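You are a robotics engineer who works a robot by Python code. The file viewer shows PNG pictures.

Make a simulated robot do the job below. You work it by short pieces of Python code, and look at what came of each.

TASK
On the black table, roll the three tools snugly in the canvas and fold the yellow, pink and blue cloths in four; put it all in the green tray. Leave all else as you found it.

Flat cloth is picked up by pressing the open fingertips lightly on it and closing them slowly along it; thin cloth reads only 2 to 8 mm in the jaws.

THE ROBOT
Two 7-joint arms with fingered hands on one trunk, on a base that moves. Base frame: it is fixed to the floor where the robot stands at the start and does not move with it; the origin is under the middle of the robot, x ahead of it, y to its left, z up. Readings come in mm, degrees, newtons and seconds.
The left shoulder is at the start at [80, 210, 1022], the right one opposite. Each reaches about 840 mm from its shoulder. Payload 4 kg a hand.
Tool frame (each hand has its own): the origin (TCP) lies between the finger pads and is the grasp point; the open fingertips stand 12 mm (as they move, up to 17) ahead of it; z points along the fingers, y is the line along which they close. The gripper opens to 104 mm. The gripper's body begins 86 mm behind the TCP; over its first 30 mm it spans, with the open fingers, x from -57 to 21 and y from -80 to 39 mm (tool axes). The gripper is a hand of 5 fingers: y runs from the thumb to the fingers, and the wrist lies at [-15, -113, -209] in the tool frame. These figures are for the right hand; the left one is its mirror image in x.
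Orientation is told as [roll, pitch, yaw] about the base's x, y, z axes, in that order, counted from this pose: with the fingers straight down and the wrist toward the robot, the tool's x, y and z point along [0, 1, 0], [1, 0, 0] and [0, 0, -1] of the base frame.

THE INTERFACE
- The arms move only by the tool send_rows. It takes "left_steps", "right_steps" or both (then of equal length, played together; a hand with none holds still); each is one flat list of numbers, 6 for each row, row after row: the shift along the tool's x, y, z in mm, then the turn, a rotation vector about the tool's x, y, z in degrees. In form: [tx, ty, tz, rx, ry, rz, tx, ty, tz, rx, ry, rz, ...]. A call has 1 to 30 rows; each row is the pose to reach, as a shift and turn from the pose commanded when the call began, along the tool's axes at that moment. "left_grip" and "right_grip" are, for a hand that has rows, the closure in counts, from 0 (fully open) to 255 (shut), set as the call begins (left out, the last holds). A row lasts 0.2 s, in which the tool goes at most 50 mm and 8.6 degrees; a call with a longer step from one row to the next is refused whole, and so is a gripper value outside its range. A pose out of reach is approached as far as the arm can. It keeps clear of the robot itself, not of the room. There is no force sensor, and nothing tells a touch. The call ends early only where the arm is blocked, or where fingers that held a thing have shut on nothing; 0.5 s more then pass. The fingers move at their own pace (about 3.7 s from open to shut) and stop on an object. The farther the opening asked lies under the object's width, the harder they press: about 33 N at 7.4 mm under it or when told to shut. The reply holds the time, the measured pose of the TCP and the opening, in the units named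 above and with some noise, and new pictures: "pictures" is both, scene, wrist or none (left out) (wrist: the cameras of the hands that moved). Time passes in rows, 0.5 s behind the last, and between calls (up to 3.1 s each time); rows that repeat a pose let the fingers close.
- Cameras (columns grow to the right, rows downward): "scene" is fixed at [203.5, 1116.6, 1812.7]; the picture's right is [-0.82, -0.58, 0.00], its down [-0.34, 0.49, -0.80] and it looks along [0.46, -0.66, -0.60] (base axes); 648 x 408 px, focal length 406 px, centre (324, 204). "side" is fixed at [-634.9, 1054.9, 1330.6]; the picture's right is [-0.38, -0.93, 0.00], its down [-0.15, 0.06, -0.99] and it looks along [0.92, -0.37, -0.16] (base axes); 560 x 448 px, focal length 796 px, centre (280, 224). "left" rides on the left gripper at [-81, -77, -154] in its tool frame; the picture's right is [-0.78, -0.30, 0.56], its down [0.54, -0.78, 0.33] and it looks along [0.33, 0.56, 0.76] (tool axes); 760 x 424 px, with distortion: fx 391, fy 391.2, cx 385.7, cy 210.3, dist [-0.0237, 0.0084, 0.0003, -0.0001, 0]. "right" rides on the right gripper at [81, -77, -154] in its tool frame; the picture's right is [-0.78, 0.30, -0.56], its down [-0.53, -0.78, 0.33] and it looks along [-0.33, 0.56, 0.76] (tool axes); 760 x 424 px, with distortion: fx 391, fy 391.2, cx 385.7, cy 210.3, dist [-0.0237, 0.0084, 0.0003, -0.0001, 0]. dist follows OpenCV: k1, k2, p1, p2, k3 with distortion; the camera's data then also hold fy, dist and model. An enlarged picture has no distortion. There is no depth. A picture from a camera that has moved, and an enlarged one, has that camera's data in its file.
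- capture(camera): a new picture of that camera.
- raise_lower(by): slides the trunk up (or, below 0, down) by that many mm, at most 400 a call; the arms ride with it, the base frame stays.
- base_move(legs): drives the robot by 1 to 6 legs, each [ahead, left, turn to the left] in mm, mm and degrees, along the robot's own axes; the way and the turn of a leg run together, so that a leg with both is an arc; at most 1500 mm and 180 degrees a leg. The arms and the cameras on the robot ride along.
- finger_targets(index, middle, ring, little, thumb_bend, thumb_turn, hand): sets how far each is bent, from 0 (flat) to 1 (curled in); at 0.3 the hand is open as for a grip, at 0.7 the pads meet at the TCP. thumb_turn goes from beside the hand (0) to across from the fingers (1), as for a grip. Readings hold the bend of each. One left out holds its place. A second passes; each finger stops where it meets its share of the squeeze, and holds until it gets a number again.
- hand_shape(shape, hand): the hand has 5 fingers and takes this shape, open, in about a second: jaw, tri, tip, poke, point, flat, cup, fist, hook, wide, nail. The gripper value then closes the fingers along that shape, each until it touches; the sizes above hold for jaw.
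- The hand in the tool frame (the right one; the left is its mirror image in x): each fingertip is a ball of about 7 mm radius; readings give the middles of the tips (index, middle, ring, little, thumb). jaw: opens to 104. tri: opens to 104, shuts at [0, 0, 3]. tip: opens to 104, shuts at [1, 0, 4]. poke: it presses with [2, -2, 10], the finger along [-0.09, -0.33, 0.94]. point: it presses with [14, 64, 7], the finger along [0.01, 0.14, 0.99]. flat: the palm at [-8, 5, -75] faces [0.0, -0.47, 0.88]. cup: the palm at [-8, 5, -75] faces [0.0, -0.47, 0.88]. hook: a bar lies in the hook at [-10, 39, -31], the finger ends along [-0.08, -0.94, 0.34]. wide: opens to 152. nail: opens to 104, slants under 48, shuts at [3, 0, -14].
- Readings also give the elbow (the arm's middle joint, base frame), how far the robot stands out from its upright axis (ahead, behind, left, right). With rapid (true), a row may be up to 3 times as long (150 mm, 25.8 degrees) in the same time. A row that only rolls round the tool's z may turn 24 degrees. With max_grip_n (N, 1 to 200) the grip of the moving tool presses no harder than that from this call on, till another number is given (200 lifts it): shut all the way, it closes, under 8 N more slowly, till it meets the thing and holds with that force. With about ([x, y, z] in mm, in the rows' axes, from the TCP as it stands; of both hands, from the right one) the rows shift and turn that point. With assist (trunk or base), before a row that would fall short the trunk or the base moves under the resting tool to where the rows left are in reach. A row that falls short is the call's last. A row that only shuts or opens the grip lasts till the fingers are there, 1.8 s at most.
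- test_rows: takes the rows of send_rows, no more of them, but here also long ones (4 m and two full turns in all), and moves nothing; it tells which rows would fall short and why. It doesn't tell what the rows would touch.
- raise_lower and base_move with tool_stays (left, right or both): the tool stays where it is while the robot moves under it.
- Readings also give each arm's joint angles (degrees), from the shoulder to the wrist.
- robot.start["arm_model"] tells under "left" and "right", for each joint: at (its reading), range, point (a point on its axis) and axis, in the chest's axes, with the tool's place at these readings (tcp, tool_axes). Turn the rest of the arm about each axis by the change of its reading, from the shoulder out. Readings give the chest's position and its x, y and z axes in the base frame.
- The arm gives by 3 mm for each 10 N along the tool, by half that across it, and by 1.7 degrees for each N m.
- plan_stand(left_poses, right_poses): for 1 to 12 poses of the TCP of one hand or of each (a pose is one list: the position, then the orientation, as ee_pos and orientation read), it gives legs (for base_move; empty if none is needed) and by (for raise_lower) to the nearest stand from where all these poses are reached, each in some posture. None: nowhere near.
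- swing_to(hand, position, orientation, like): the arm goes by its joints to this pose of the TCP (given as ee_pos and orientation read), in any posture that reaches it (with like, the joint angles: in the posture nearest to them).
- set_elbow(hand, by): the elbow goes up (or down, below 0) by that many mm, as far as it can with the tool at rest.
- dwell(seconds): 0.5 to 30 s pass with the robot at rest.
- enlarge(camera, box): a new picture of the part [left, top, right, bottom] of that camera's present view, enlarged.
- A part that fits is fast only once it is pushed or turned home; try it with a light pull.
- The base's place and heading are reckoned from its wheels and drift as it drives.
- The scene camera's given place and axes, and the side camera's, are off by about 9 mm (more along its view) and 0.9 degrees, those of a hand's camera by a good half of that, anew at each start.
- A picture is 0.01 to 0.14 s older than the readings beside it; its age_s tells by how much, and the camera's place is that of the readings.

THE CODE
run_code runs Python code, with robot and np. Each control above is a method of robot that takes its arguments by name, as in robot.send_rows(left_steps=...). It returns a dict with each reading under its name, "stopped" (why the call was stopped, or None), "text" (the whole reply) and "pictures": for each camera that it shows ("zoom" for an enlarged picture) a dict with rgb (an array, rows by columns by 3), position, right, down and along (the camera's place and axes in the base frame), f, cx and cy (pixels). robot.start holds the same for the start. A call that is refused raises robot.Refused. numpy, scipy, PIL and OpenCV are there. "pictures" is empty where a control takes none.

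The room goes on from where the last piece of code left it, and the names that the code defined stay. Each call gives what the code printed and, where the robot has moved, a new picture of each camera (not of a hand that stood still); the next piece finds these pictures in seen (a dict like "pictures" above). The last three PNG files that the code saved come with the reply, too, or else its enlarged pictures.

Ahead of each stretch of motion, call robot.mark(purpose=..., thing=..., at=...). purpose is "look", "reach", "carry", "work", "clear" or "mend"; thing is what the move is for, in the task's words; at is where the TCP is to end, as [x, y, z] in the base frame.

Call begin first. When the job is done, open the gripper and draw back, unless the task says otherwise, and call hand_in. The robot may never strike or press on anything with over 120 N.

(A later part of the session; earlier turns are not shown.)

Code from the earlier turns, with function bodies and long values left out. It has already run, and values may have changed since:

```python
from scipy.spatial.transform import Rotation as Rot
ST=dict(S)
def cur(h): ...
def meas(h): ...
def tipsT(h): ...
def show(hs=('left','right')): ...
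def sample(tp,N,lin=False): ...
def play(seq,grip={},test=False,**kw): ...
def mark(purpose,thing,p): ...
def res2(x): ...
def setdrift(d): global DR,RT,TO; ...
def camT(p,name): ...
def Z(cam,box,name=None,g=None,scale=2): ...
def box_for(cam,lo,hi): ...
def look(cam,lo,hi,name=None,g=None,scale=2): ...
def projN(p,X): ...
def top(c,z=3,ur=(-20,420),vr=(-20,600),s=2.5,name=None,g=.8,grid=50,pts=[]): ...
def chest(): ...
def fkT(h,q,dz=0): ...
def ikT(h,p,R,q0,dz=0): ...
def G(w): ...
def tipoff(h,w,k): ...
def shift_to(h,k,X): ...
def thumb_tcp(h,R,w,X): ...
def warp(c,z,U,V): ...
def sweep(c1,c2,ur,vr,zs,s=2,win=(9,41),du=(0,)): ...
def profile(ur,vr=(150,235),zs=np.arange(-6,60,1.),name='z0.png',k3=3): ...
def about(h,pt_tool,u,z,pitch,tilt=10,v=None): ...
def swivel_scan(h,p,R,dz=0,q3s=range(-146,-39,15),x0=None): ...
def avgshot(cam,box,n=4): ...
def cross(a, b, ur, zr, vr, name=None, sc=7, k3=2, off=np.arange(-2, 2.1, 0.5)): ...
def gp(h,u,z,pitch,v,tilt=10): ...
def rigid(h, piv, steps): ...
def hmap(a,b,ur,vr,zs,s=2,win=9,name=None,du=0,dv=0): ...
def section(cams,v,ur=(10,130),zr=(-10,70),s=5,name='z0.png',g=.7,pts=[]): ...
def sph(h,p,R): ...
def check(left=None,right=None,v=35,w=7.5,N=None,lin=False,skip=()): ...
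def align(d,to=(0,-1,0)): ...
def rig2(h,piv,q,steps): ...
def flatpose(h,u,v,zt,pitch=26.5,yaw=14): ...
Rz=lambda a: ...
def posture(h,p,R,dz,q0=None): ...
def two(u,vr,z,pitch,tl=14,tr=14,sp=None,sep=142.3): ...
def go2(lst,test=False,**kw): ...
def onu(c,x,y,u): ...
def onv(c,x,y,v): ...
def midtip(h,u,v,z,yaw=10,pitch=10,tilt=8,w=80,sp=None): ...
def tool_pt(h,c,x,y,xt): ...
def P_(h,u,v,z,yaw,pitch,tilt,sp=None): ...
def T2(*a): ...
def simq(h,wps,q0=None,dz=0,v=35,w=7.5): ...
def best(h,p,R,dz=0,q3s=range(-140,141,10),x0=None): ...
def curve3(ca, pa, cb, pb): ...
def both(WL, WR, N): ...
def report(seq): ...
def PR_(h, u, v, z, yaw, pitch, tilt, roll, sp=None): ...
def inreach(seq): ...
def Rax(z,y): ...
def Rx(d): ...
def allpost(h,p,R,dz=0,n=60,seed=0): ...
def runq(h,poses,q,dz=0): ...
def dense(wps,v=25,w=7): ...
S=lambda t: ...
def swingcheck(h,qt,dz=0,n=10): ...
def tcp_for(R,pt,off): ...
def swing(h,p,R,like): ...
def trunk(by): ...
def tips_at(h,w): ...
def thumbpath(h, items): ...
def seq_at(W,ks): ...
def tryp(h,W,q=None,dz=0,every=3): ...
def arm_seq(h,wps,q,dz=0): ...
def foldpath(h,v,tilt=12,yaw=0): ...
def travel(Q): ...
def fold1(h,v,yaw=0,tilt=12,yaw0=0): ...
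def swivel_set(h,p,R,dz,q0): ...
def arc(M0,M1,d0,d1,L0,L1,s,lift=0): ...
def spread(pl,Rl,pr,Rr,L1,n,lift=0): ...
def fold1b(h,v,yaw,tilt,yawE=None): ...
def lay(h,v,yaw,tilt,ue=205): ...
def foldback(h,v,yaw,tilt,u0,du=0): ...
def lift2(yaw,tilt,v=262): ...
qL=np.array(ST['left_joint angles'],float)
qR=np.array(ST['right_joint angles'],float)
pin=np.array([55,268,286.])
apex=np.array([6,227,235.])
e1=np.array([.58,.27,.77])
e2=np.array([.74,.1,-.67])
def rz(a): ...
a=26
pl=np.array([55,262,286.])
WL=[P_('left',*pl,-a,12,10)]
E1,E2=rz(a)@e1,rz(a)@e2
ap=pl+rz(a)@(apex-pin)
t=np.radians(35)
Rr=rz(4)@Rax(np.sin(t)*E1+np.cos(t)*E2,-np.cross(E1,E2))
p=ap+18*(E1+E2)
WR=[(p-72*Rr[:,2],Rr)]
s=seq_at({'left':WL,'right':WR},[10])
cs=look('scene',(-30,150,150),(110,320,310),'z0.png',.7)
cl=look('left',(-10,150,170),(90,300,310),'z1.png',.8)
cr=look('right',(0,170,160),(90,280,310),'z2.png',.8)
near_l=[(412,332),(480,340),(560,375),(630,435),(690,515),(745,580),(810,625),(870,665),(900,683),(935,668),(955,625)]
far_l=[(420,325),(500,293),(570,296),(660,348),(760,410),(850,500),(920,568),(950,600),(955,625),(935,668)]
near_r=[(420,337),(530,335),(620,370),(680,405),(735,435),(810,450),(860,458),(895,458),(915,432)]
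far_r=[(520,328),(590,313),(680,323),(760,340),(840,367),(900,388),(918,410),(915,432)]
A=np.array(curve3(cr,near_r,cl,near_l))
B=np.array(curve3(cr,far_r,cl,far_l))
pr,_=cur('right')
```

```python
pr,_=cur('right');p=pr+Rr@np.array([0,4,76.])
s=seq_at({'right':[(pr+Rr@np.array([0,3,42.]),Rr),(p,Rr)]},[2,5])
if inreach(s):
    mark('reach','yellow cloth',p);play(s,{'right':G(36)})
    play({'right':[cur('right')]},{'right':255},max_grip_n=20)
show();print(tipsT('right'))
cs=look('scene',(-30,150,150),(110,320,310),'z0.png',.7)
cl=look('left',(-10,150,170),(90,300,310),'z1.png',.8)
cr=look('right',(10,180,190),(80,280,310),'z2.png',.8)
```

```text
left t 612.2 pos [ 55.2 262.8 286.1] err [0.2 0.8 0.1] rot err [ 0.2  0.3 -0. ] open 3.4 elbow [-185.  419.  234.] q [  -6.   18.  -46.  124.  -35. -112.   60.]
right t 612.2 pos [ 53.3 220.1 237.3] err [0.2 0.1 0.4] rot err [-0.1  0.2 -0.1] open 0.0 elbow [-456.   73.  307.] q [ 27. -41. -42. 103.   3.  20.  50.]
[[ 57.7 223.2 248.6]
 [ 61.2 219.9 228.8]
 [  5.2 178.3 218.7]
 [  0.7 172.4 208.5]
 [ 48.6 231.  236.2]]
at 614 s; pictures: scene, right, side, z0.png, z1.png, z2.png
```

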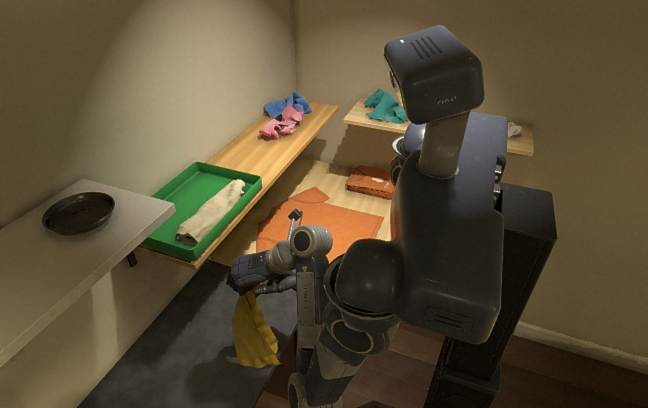

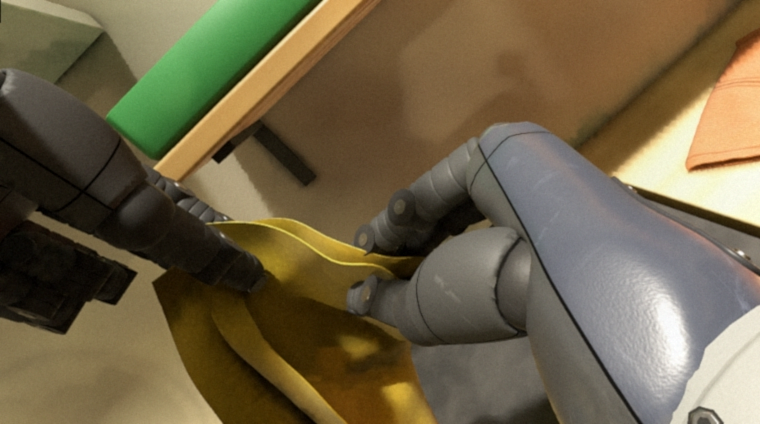

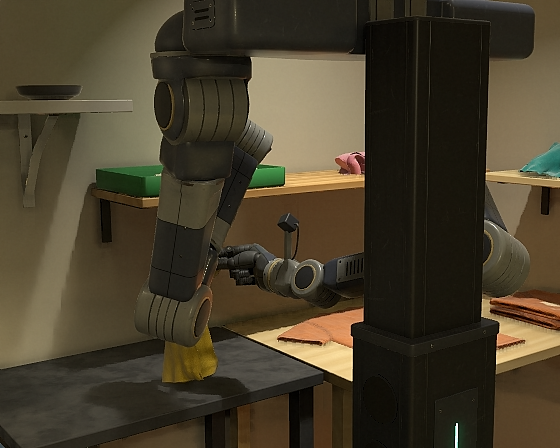

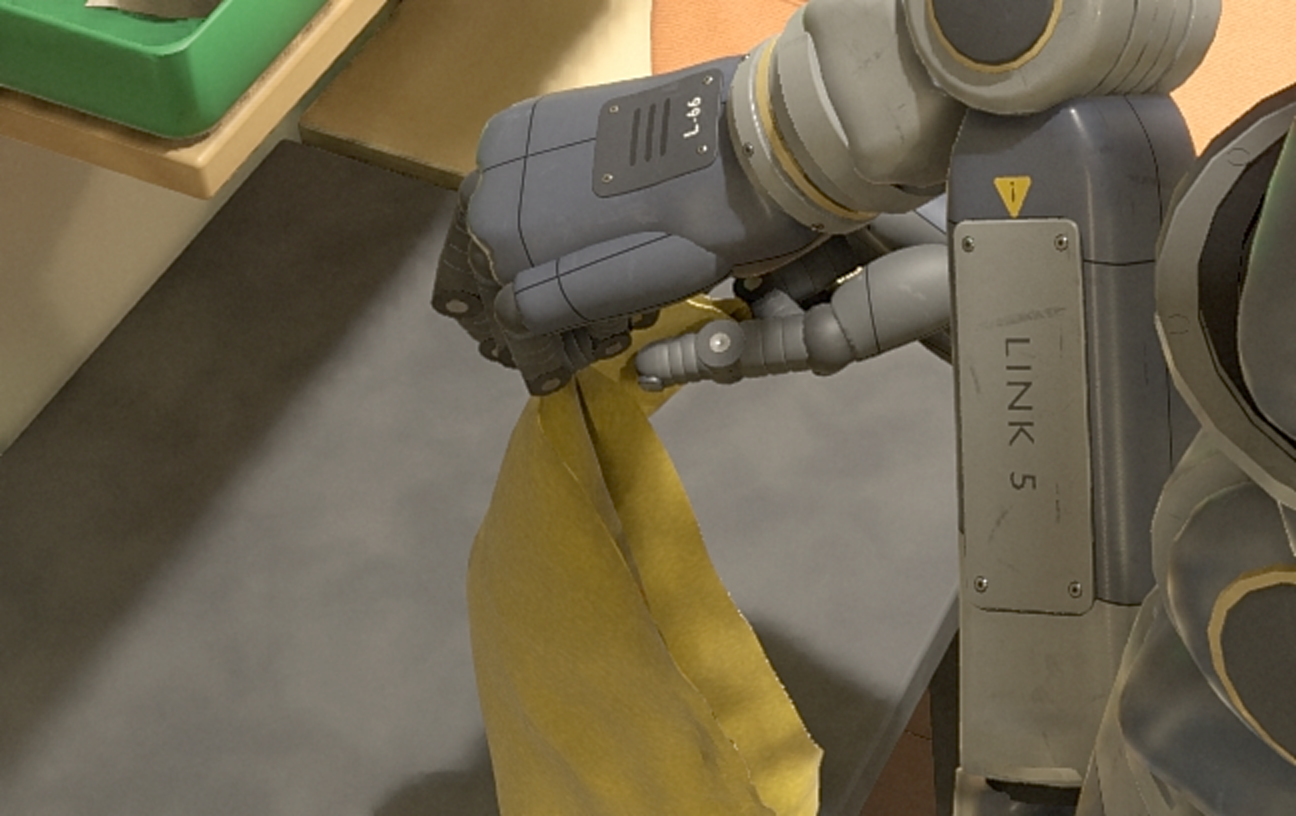

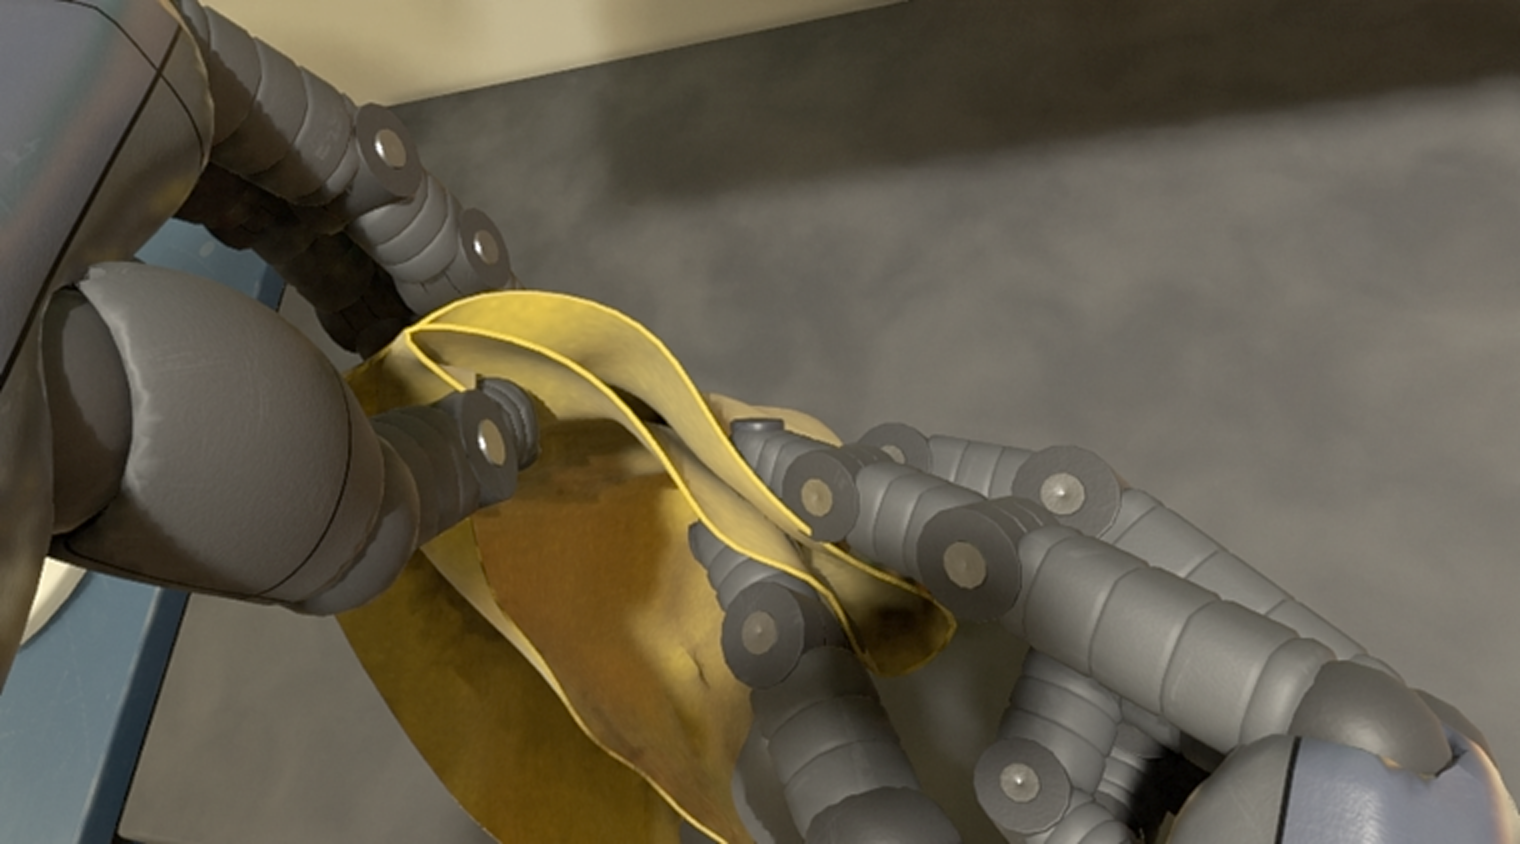

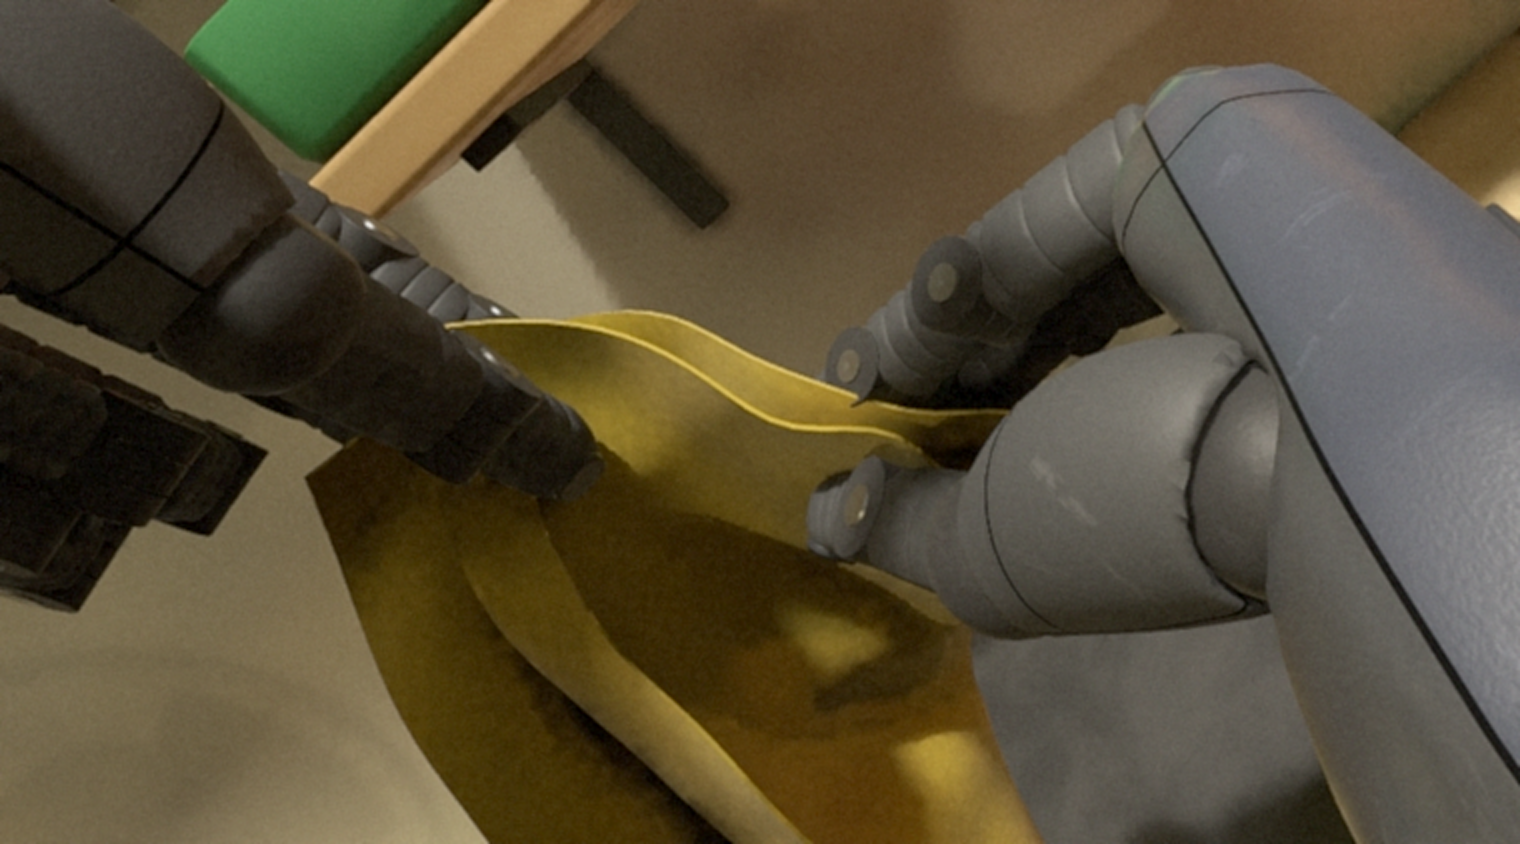

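```python
qL=np.array(ST['left_joint angles'],float);qR=np.array(ST['right_joint angles'],float)
pl,Rl=P_('left',-42,272,255,4,16,44);pr,Rr2=P_('right',-42,200,255,4,16,32)
s=spread(pl,Rl,pr,Rr2,72,14,lift=16);report(s)
for h,q in(('left',qL),('right',qR)):
    m=runq(h,s[h],q);print(h,m[:4],m[4][-1].round())
print([ (a[0].round().tolist(),b[0].round().tolist()) for a,b in zip(s['left'],s['right'])][::3])
if inreach(s):
    mark('work','yellow cloth',pl);play(s)
show()
cs=look('scene',(-80,150,0),(40,330,290),'z0.png',.7)
cd=look('side',(-80,100,-20),(30,380,300),'z1.png',.8)
cl=look('left',(-70,170,200),(0,290,290),None,.8)
cr=look('right',(-70,170,120),(-10,310,290),'z2.png',.8)
```

```text
rows 14 span 66 72 {'hands': (50, 0, (11, 11))}
left (2, np.float64(0.0), 130, 13) [ -2. -40.   9. 136.  61. -54. -16.]
right (7, np.float64(0.0), 66, 5) [-15. -35. -18. 139.  -5. -45.  29.]
[([51.0, 263.0, 287.0], [49.0, 219.0, 239.0]), ([32.0, 268.0, 292.0], [30.0, 212.0, 250.0]), ([7.0, 271.0, 289.0], [5.0, 206.0, 259.0]), ([-18.0, 272.0, 275.0], [-19.0, 202.0, 260.0]), ([-38.0, 272.0, 259.0], [-38.0, 200.0, 256.0])]
left hand would fall short: row 8, 9, 10, 11, 12, 13, 14 (row 8: the arm would meet the robot's body; short by 5.0 mm and 2.0 degrees; another posture of the arm reaches the last pose; with assist the robot looks for a place from which the rows are in reach)
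left t 612.2 pos [ 55.2 262.8 286.1] err [0.2 0.8 0.1] rot err [ 0.2  0.3 -0. ] open 3.4 elbow [-185.  419.  234.] q [  -6.   18.  -46.  124.  -35. -112.   60.]
right t 612.2 pos [ 53.3 220.1 237.3] err [0.2 0.1 0.4] rot err [-0.1  0.2 -0.1] open 0.0 elbow [-456.   73.  307.] q [ 27. -41. -42. 103.   3.  20.  50.]
at 615 s; pictures: scene, side, z0.png, z1.png, z2.png
```

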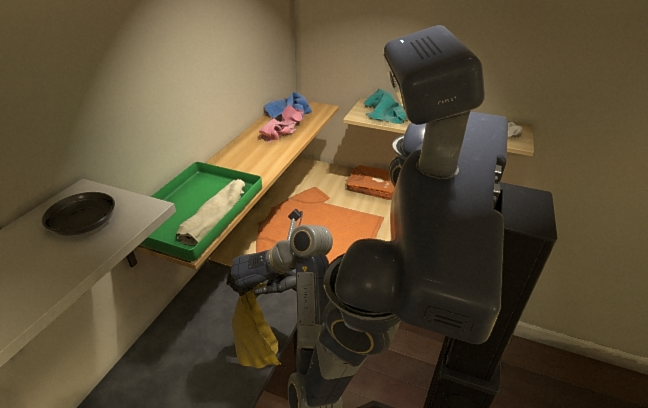

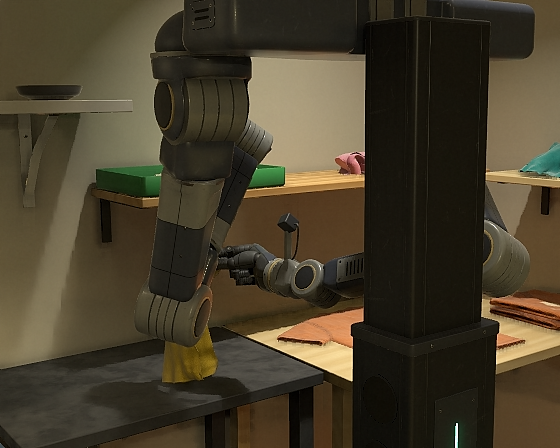

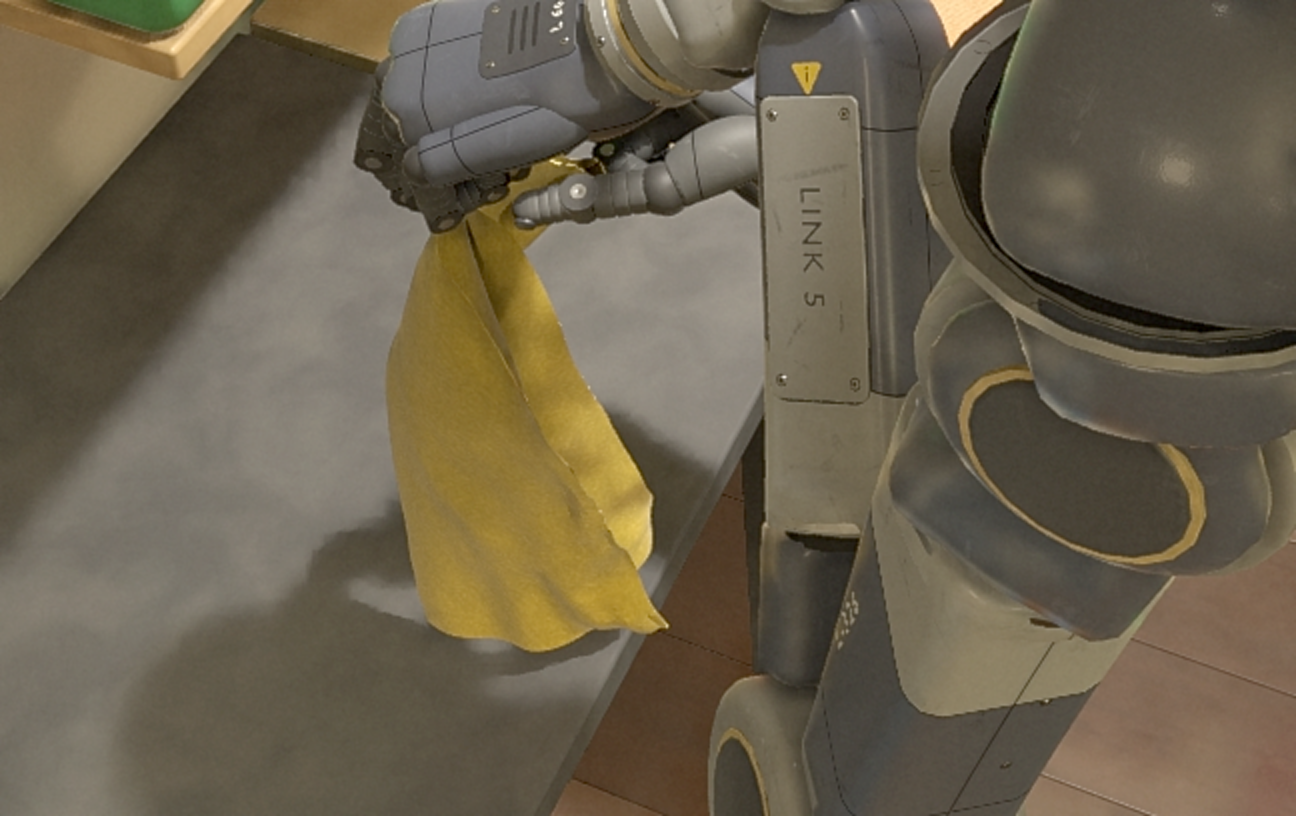

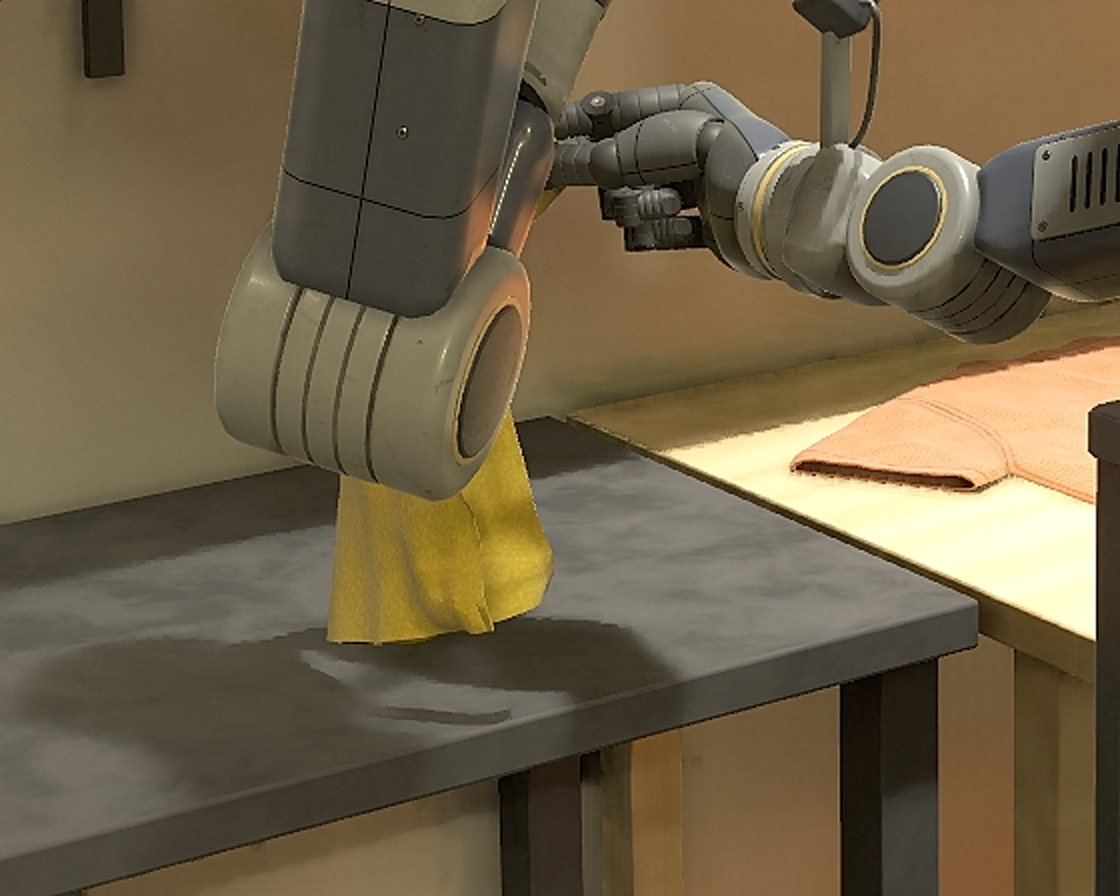

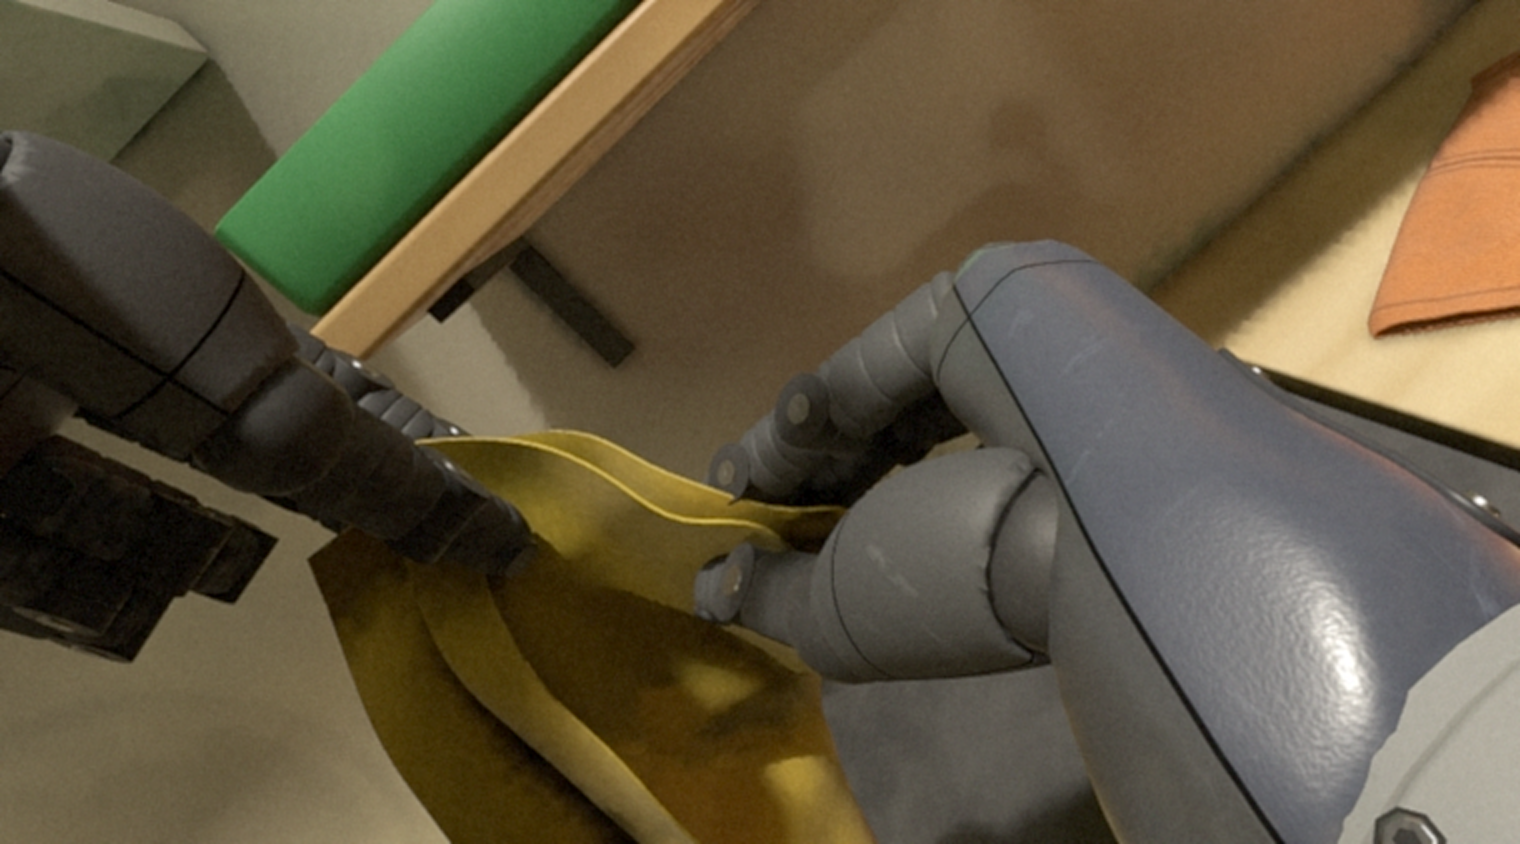

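```python
def cont(seq,W,ks):
    # continue a two-hand sequence with further waypoints
    out={}
    for h,w in W.items():
        p,R=seq[h][-1];P=np.array([p]+[np.array(x[0],float) for x in w]);Rs=Rot.from_matrix([R]+[x[1] for x in w])
        out[h]=seq[h]+sample((np.array([0]+list(ks),float),P,Rs),int(ks[-1]))
    return out
def two(st,ks):
    # st: list of (left waypoint,right waypoint)
    return seq_at({'left':[a for a,b in st],'right':[b for a,b in st]},ks)
for pit,z1,z2 in ((18,262,240),(22,262,235),(22,258,225)):
    st=[(P_('left',50,268,278,-10,14,28),P_('right',48,206,247,-22,12,58)),
        (P_('left',25,272,z1,4,pit,44),P_('right',25,200,z1,0,pit,36)),
        (P_('left',-25,272,z2+10,4,pit,44),P_('right',-25,200,z2+10,4,pit,32)),
        (P_('left',-42,272,z2-25,4,pit-2,44),P_('right',-42,200,z2-25,4,pit-2,32))]
    s=two(st,[5,10,13,16]);report(s);print(pit,z1,z2,inreach(s))
    for h,q in(('left',qL),('right',qR)):
        m=runq(h,s[h],q);print(h,m[:4],m[4][-1].round(),np.array(m[4])[:,3].max().round())
```

```text
rows 16 span 66 72 {'hands': (50, 3, (0, 0))}
18 262 240 True
left (11, np.float64(0.0), 79, 12) [ 15. -40.   0. 128.  64. -59. -31.] 136.0
right (10, np.float64(0.0), 73, 9) [-10. -39. -19. 133.   3. -35.  19.] 136.0
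rows 16 span 66 72 {'hands': (50, 3, (0, 0))}
22 262 235 True
left (11, np.float64(0.0), 84, 13) [ 13. -42.   2. 126.  71. -55. -39.] 136.0
right (12, np.float64(0.0), 73, 9) [-12. -42. -17. 130.   2. -26.  18.] 135.0
rows 16 span 66 72 {'hands': (50, 3, (0, 0))}
22 258 225 True
left (11, np.float64(0.0), 85, 13) [ 13. -42.   2. 124.  73. -55. -42.] 136.0
right (14, np.float64(0.0), 73, 9) [-12. -42. -16. 128.   3. -24.  18.] 133.0
at 615 s; pictures: scene, side
```

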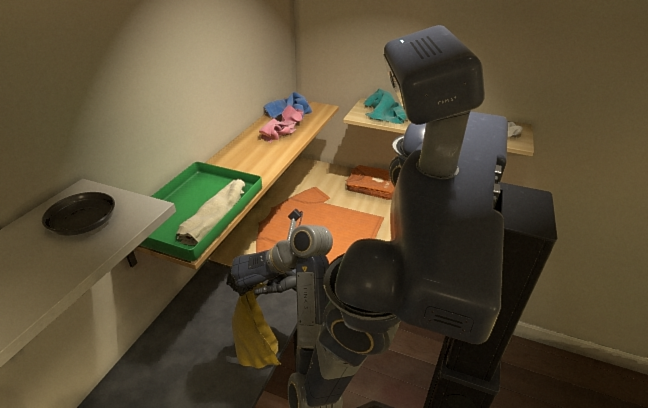

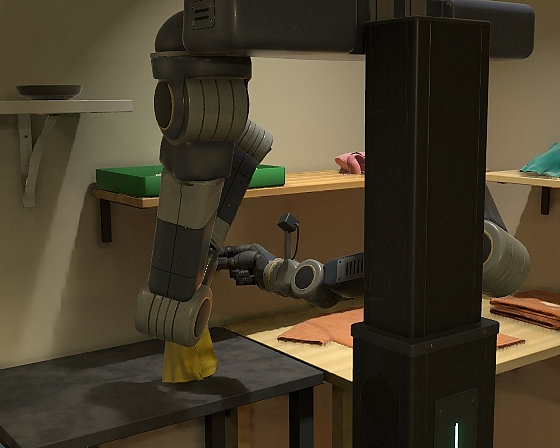

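```python
st=[(P_('left',50,268,280,-10,14,28),P_('right',48,206,249,-22,12,58)),
    (P_('left',25,272,266,4,18,44),P_('right',25,200,266,0,18,36)),
    (P_('left',-28,272,254,4,19,44),P_('right',-28,200,254,4,19,32)),
    (P_('left',-46,272,222,4,16,44),P_('right',-46,200,222,4,16,32))]
s=two(st,[5,10,13,17]);report(s)
if inreach(s):
    mark('work','yellow cloth',(-46,272,222));play(s)
show()
cs=look('scene',(-80,150,-30),(40,330,260),None,.7)
cd=look('side',(-80,100,-50),(30,380,270),'z1.png',.8)
cl=look('left',(-70,150,100),(-20,300,250),'z0.png',.8)
cr=look('right',(-70,170,100),(-20,320,250),'z2.png',.8)
```

```text
rows 17 span 66 72 {'hands': (50, 3, (0, 0))}
left t 618.4 pos [-46.6 271.5 221.9] err [-0.6 -0.5 -0.1] rot err [-0.3 -0.2  0.2] open 0.8 elbow [-469.  344.  311.] q [ 18. -42.  -1. 130.  64. -61. -32.]
right t 618.4 pos [-47.1 201.  222.8] err [-1.1  1.   0.8] rot err [0.1 0.1 0.2] open 0.0 elbow [-463.  -57.  303.] q [-12. -40. -18. 134.   0. -36.  22.]
at 620 s; pictures: scene, right, left, side, z1.png, z0.png, z2.png
```

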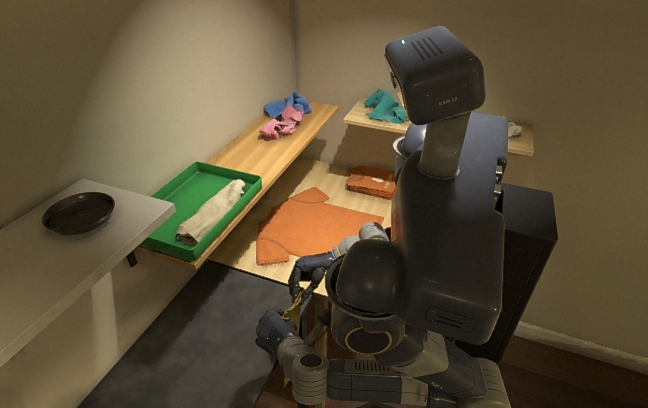

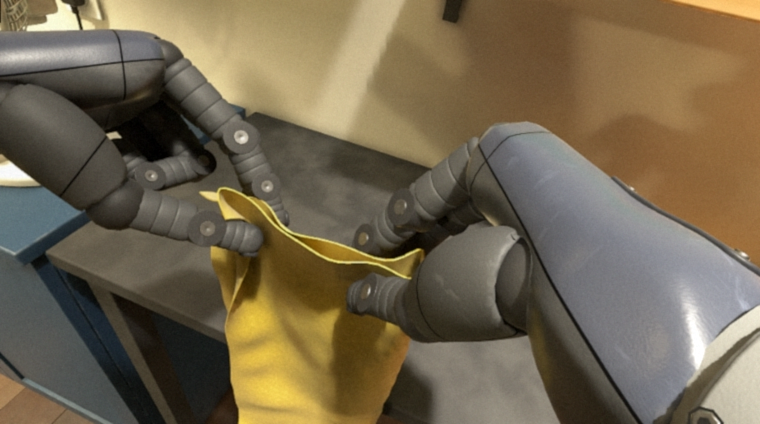

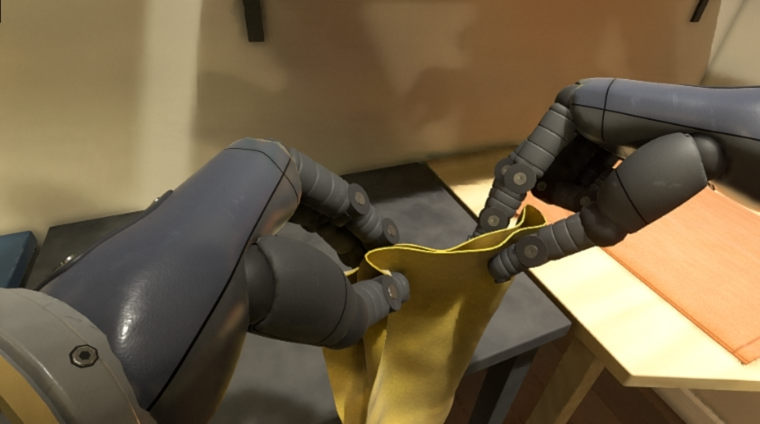

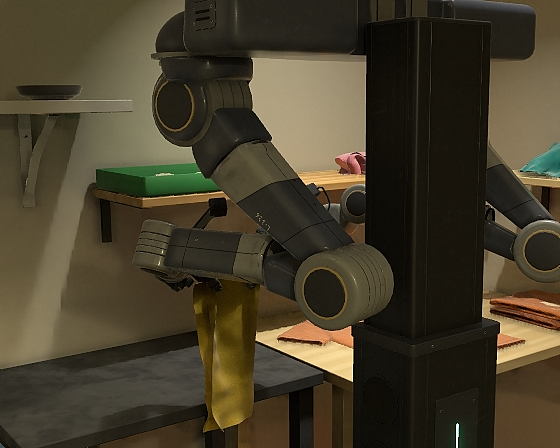

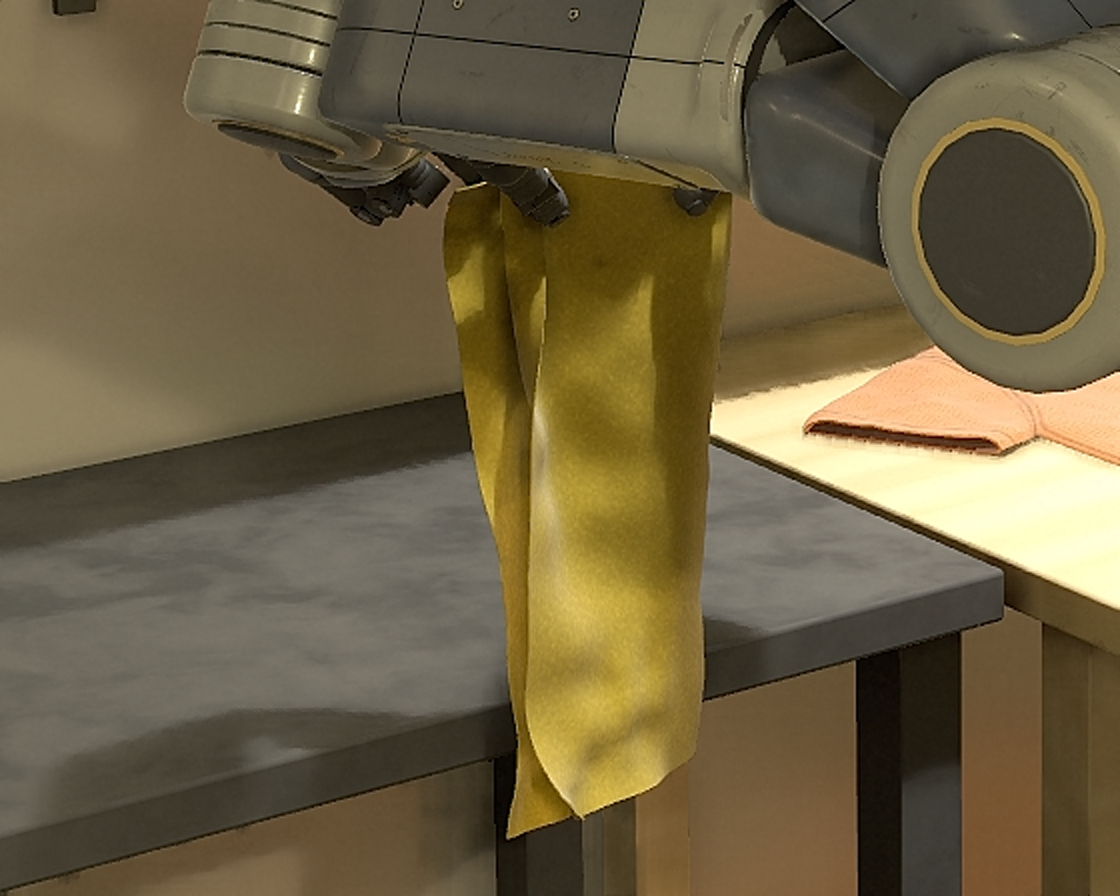

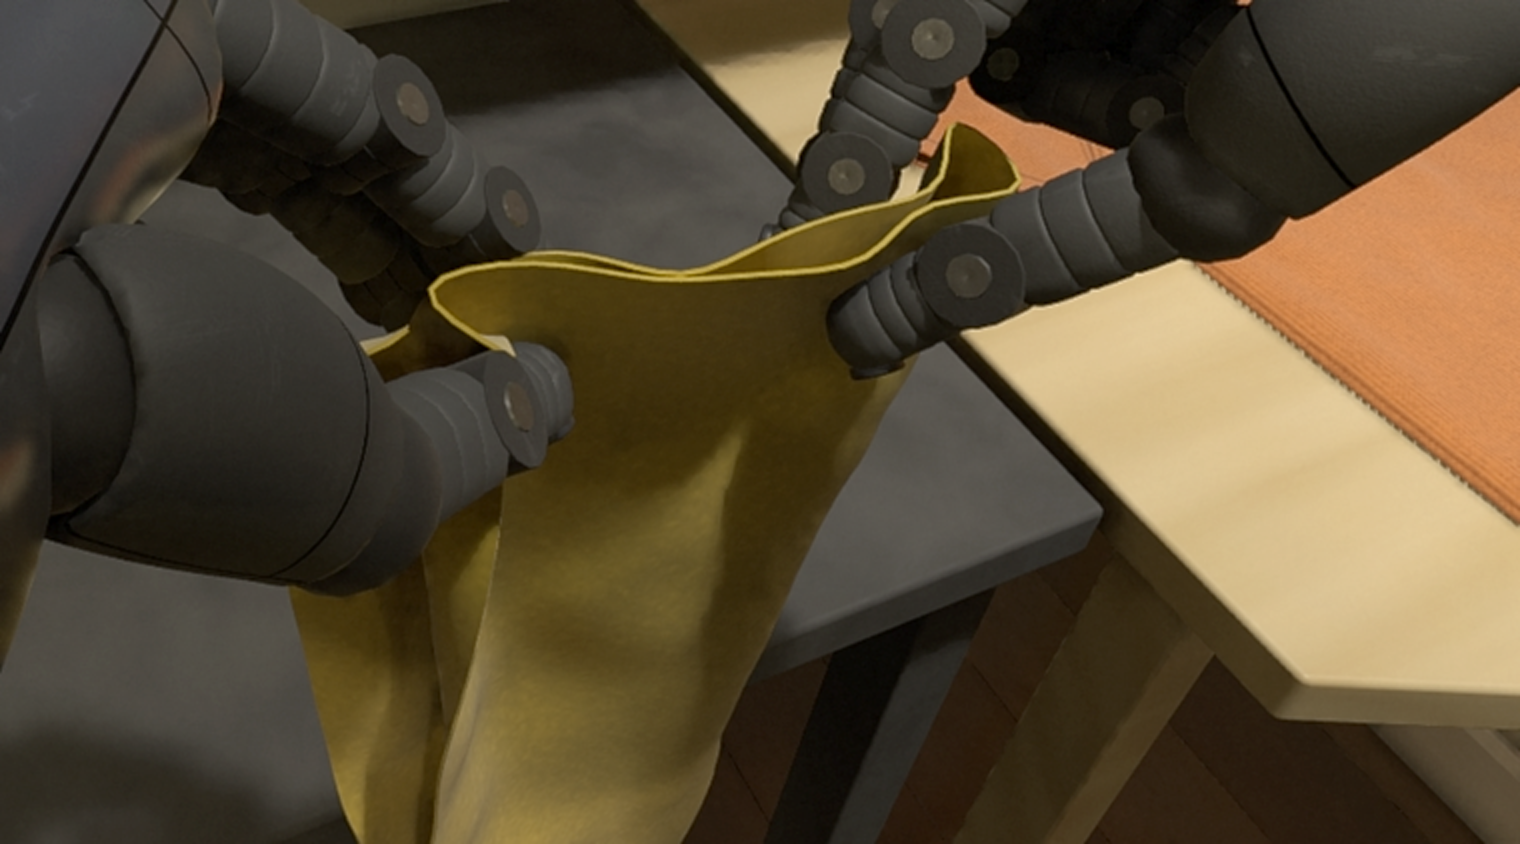

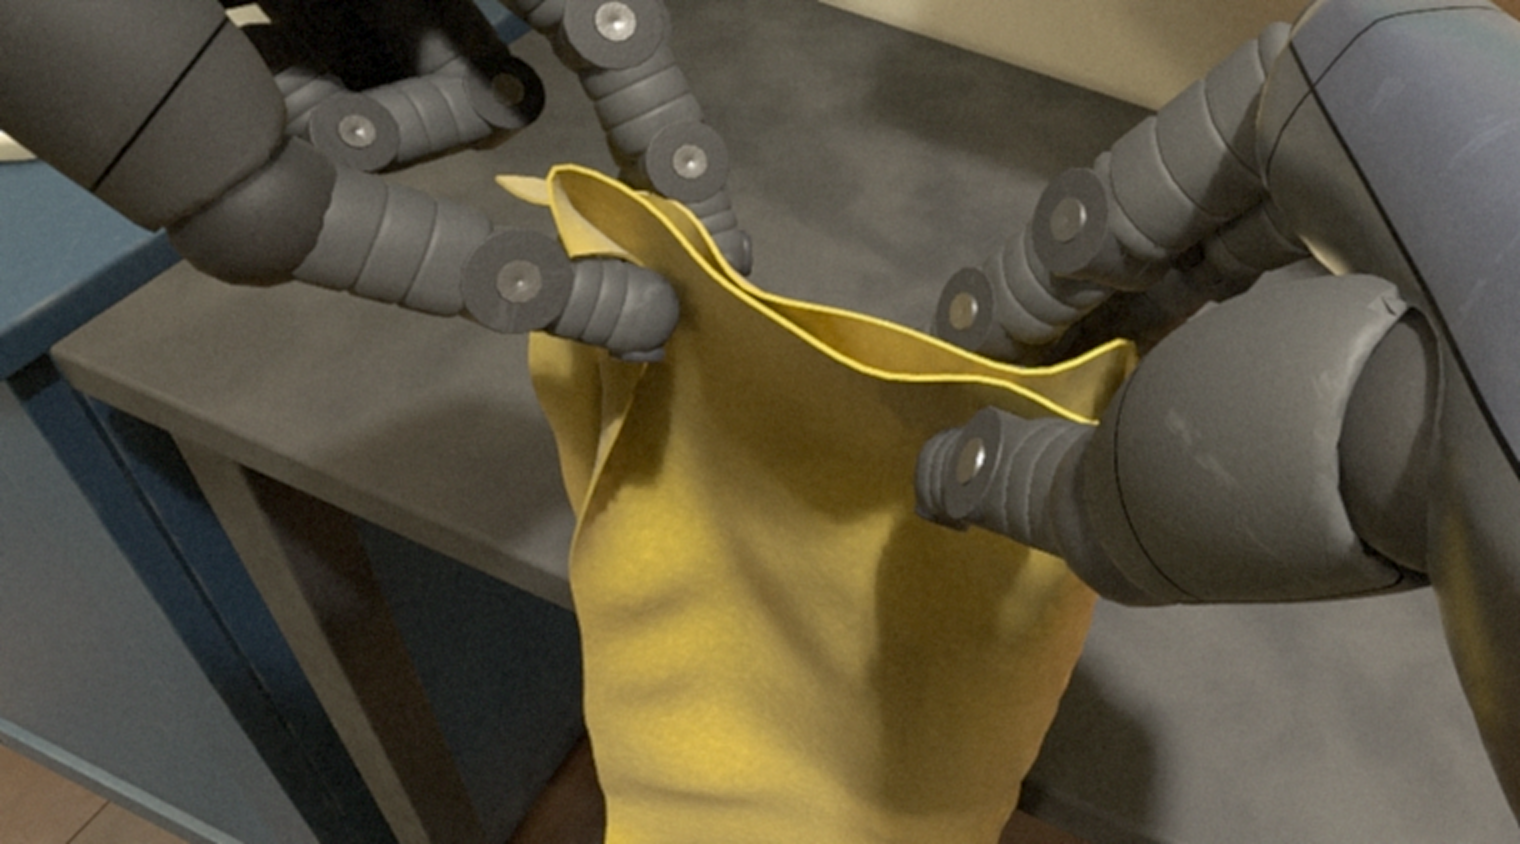

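```python
VL2,VR2=272,201
s=both(lay('left',VL2,4,41,207),lay('right',VR2,4,29,207),13);report(s)
sf=cont(s,{'left':foldback('left',VL2,4,41,207),'right':foldback('right',VR2,4,29,207)},[1,3,5,7,10,12,14]);report(sf);print(inreach(sf))
if inreach(s):
    mark('work','yellow cloth',(207,VL2,26));play(s)
show()
cs=look('scene',(-40,150,-40),(240,340,40),'z0.png',.7)
cd=look('side',(-40,150,-50),(230,330,60),'z1.png',.8)
top(cs,3,(-60,260),(130,360),3,'z2.png',grid=20)
```

```text
rows 13 span 71 71 {'hands': (51, 12, (12, 12)), 'ltable': (21, 12, 8), 'rtable': (32, 12, 8)}
rows 27 span 71 71 {'hands': (51, 15, (12, 12)), 'ltable': (21, 26, 8), 'rtable': (30, 26, 8)}
True
left t 623.1 pos [207.6 272.   25.6] err [ 0.6 -0.  -0.4] rot err [-0.3 -0.2  0.2] open 0.6 elbow [-217.  429.  226.] q [ 12.  14. -14.  58.  73. -38. -40.]
right t 623.1 pos [207.2 202.5  26.5] err [0.2 1.5 0.5] rot err [0.1 0.3 0.2] open 0.0 elbow [-222.    3.  224.] q [-13.  12.  -1.  65.  35. -26.  -7.]
at 623 s; pictures: scene, right, left, side, z0.png, z1.png, z2.png
```

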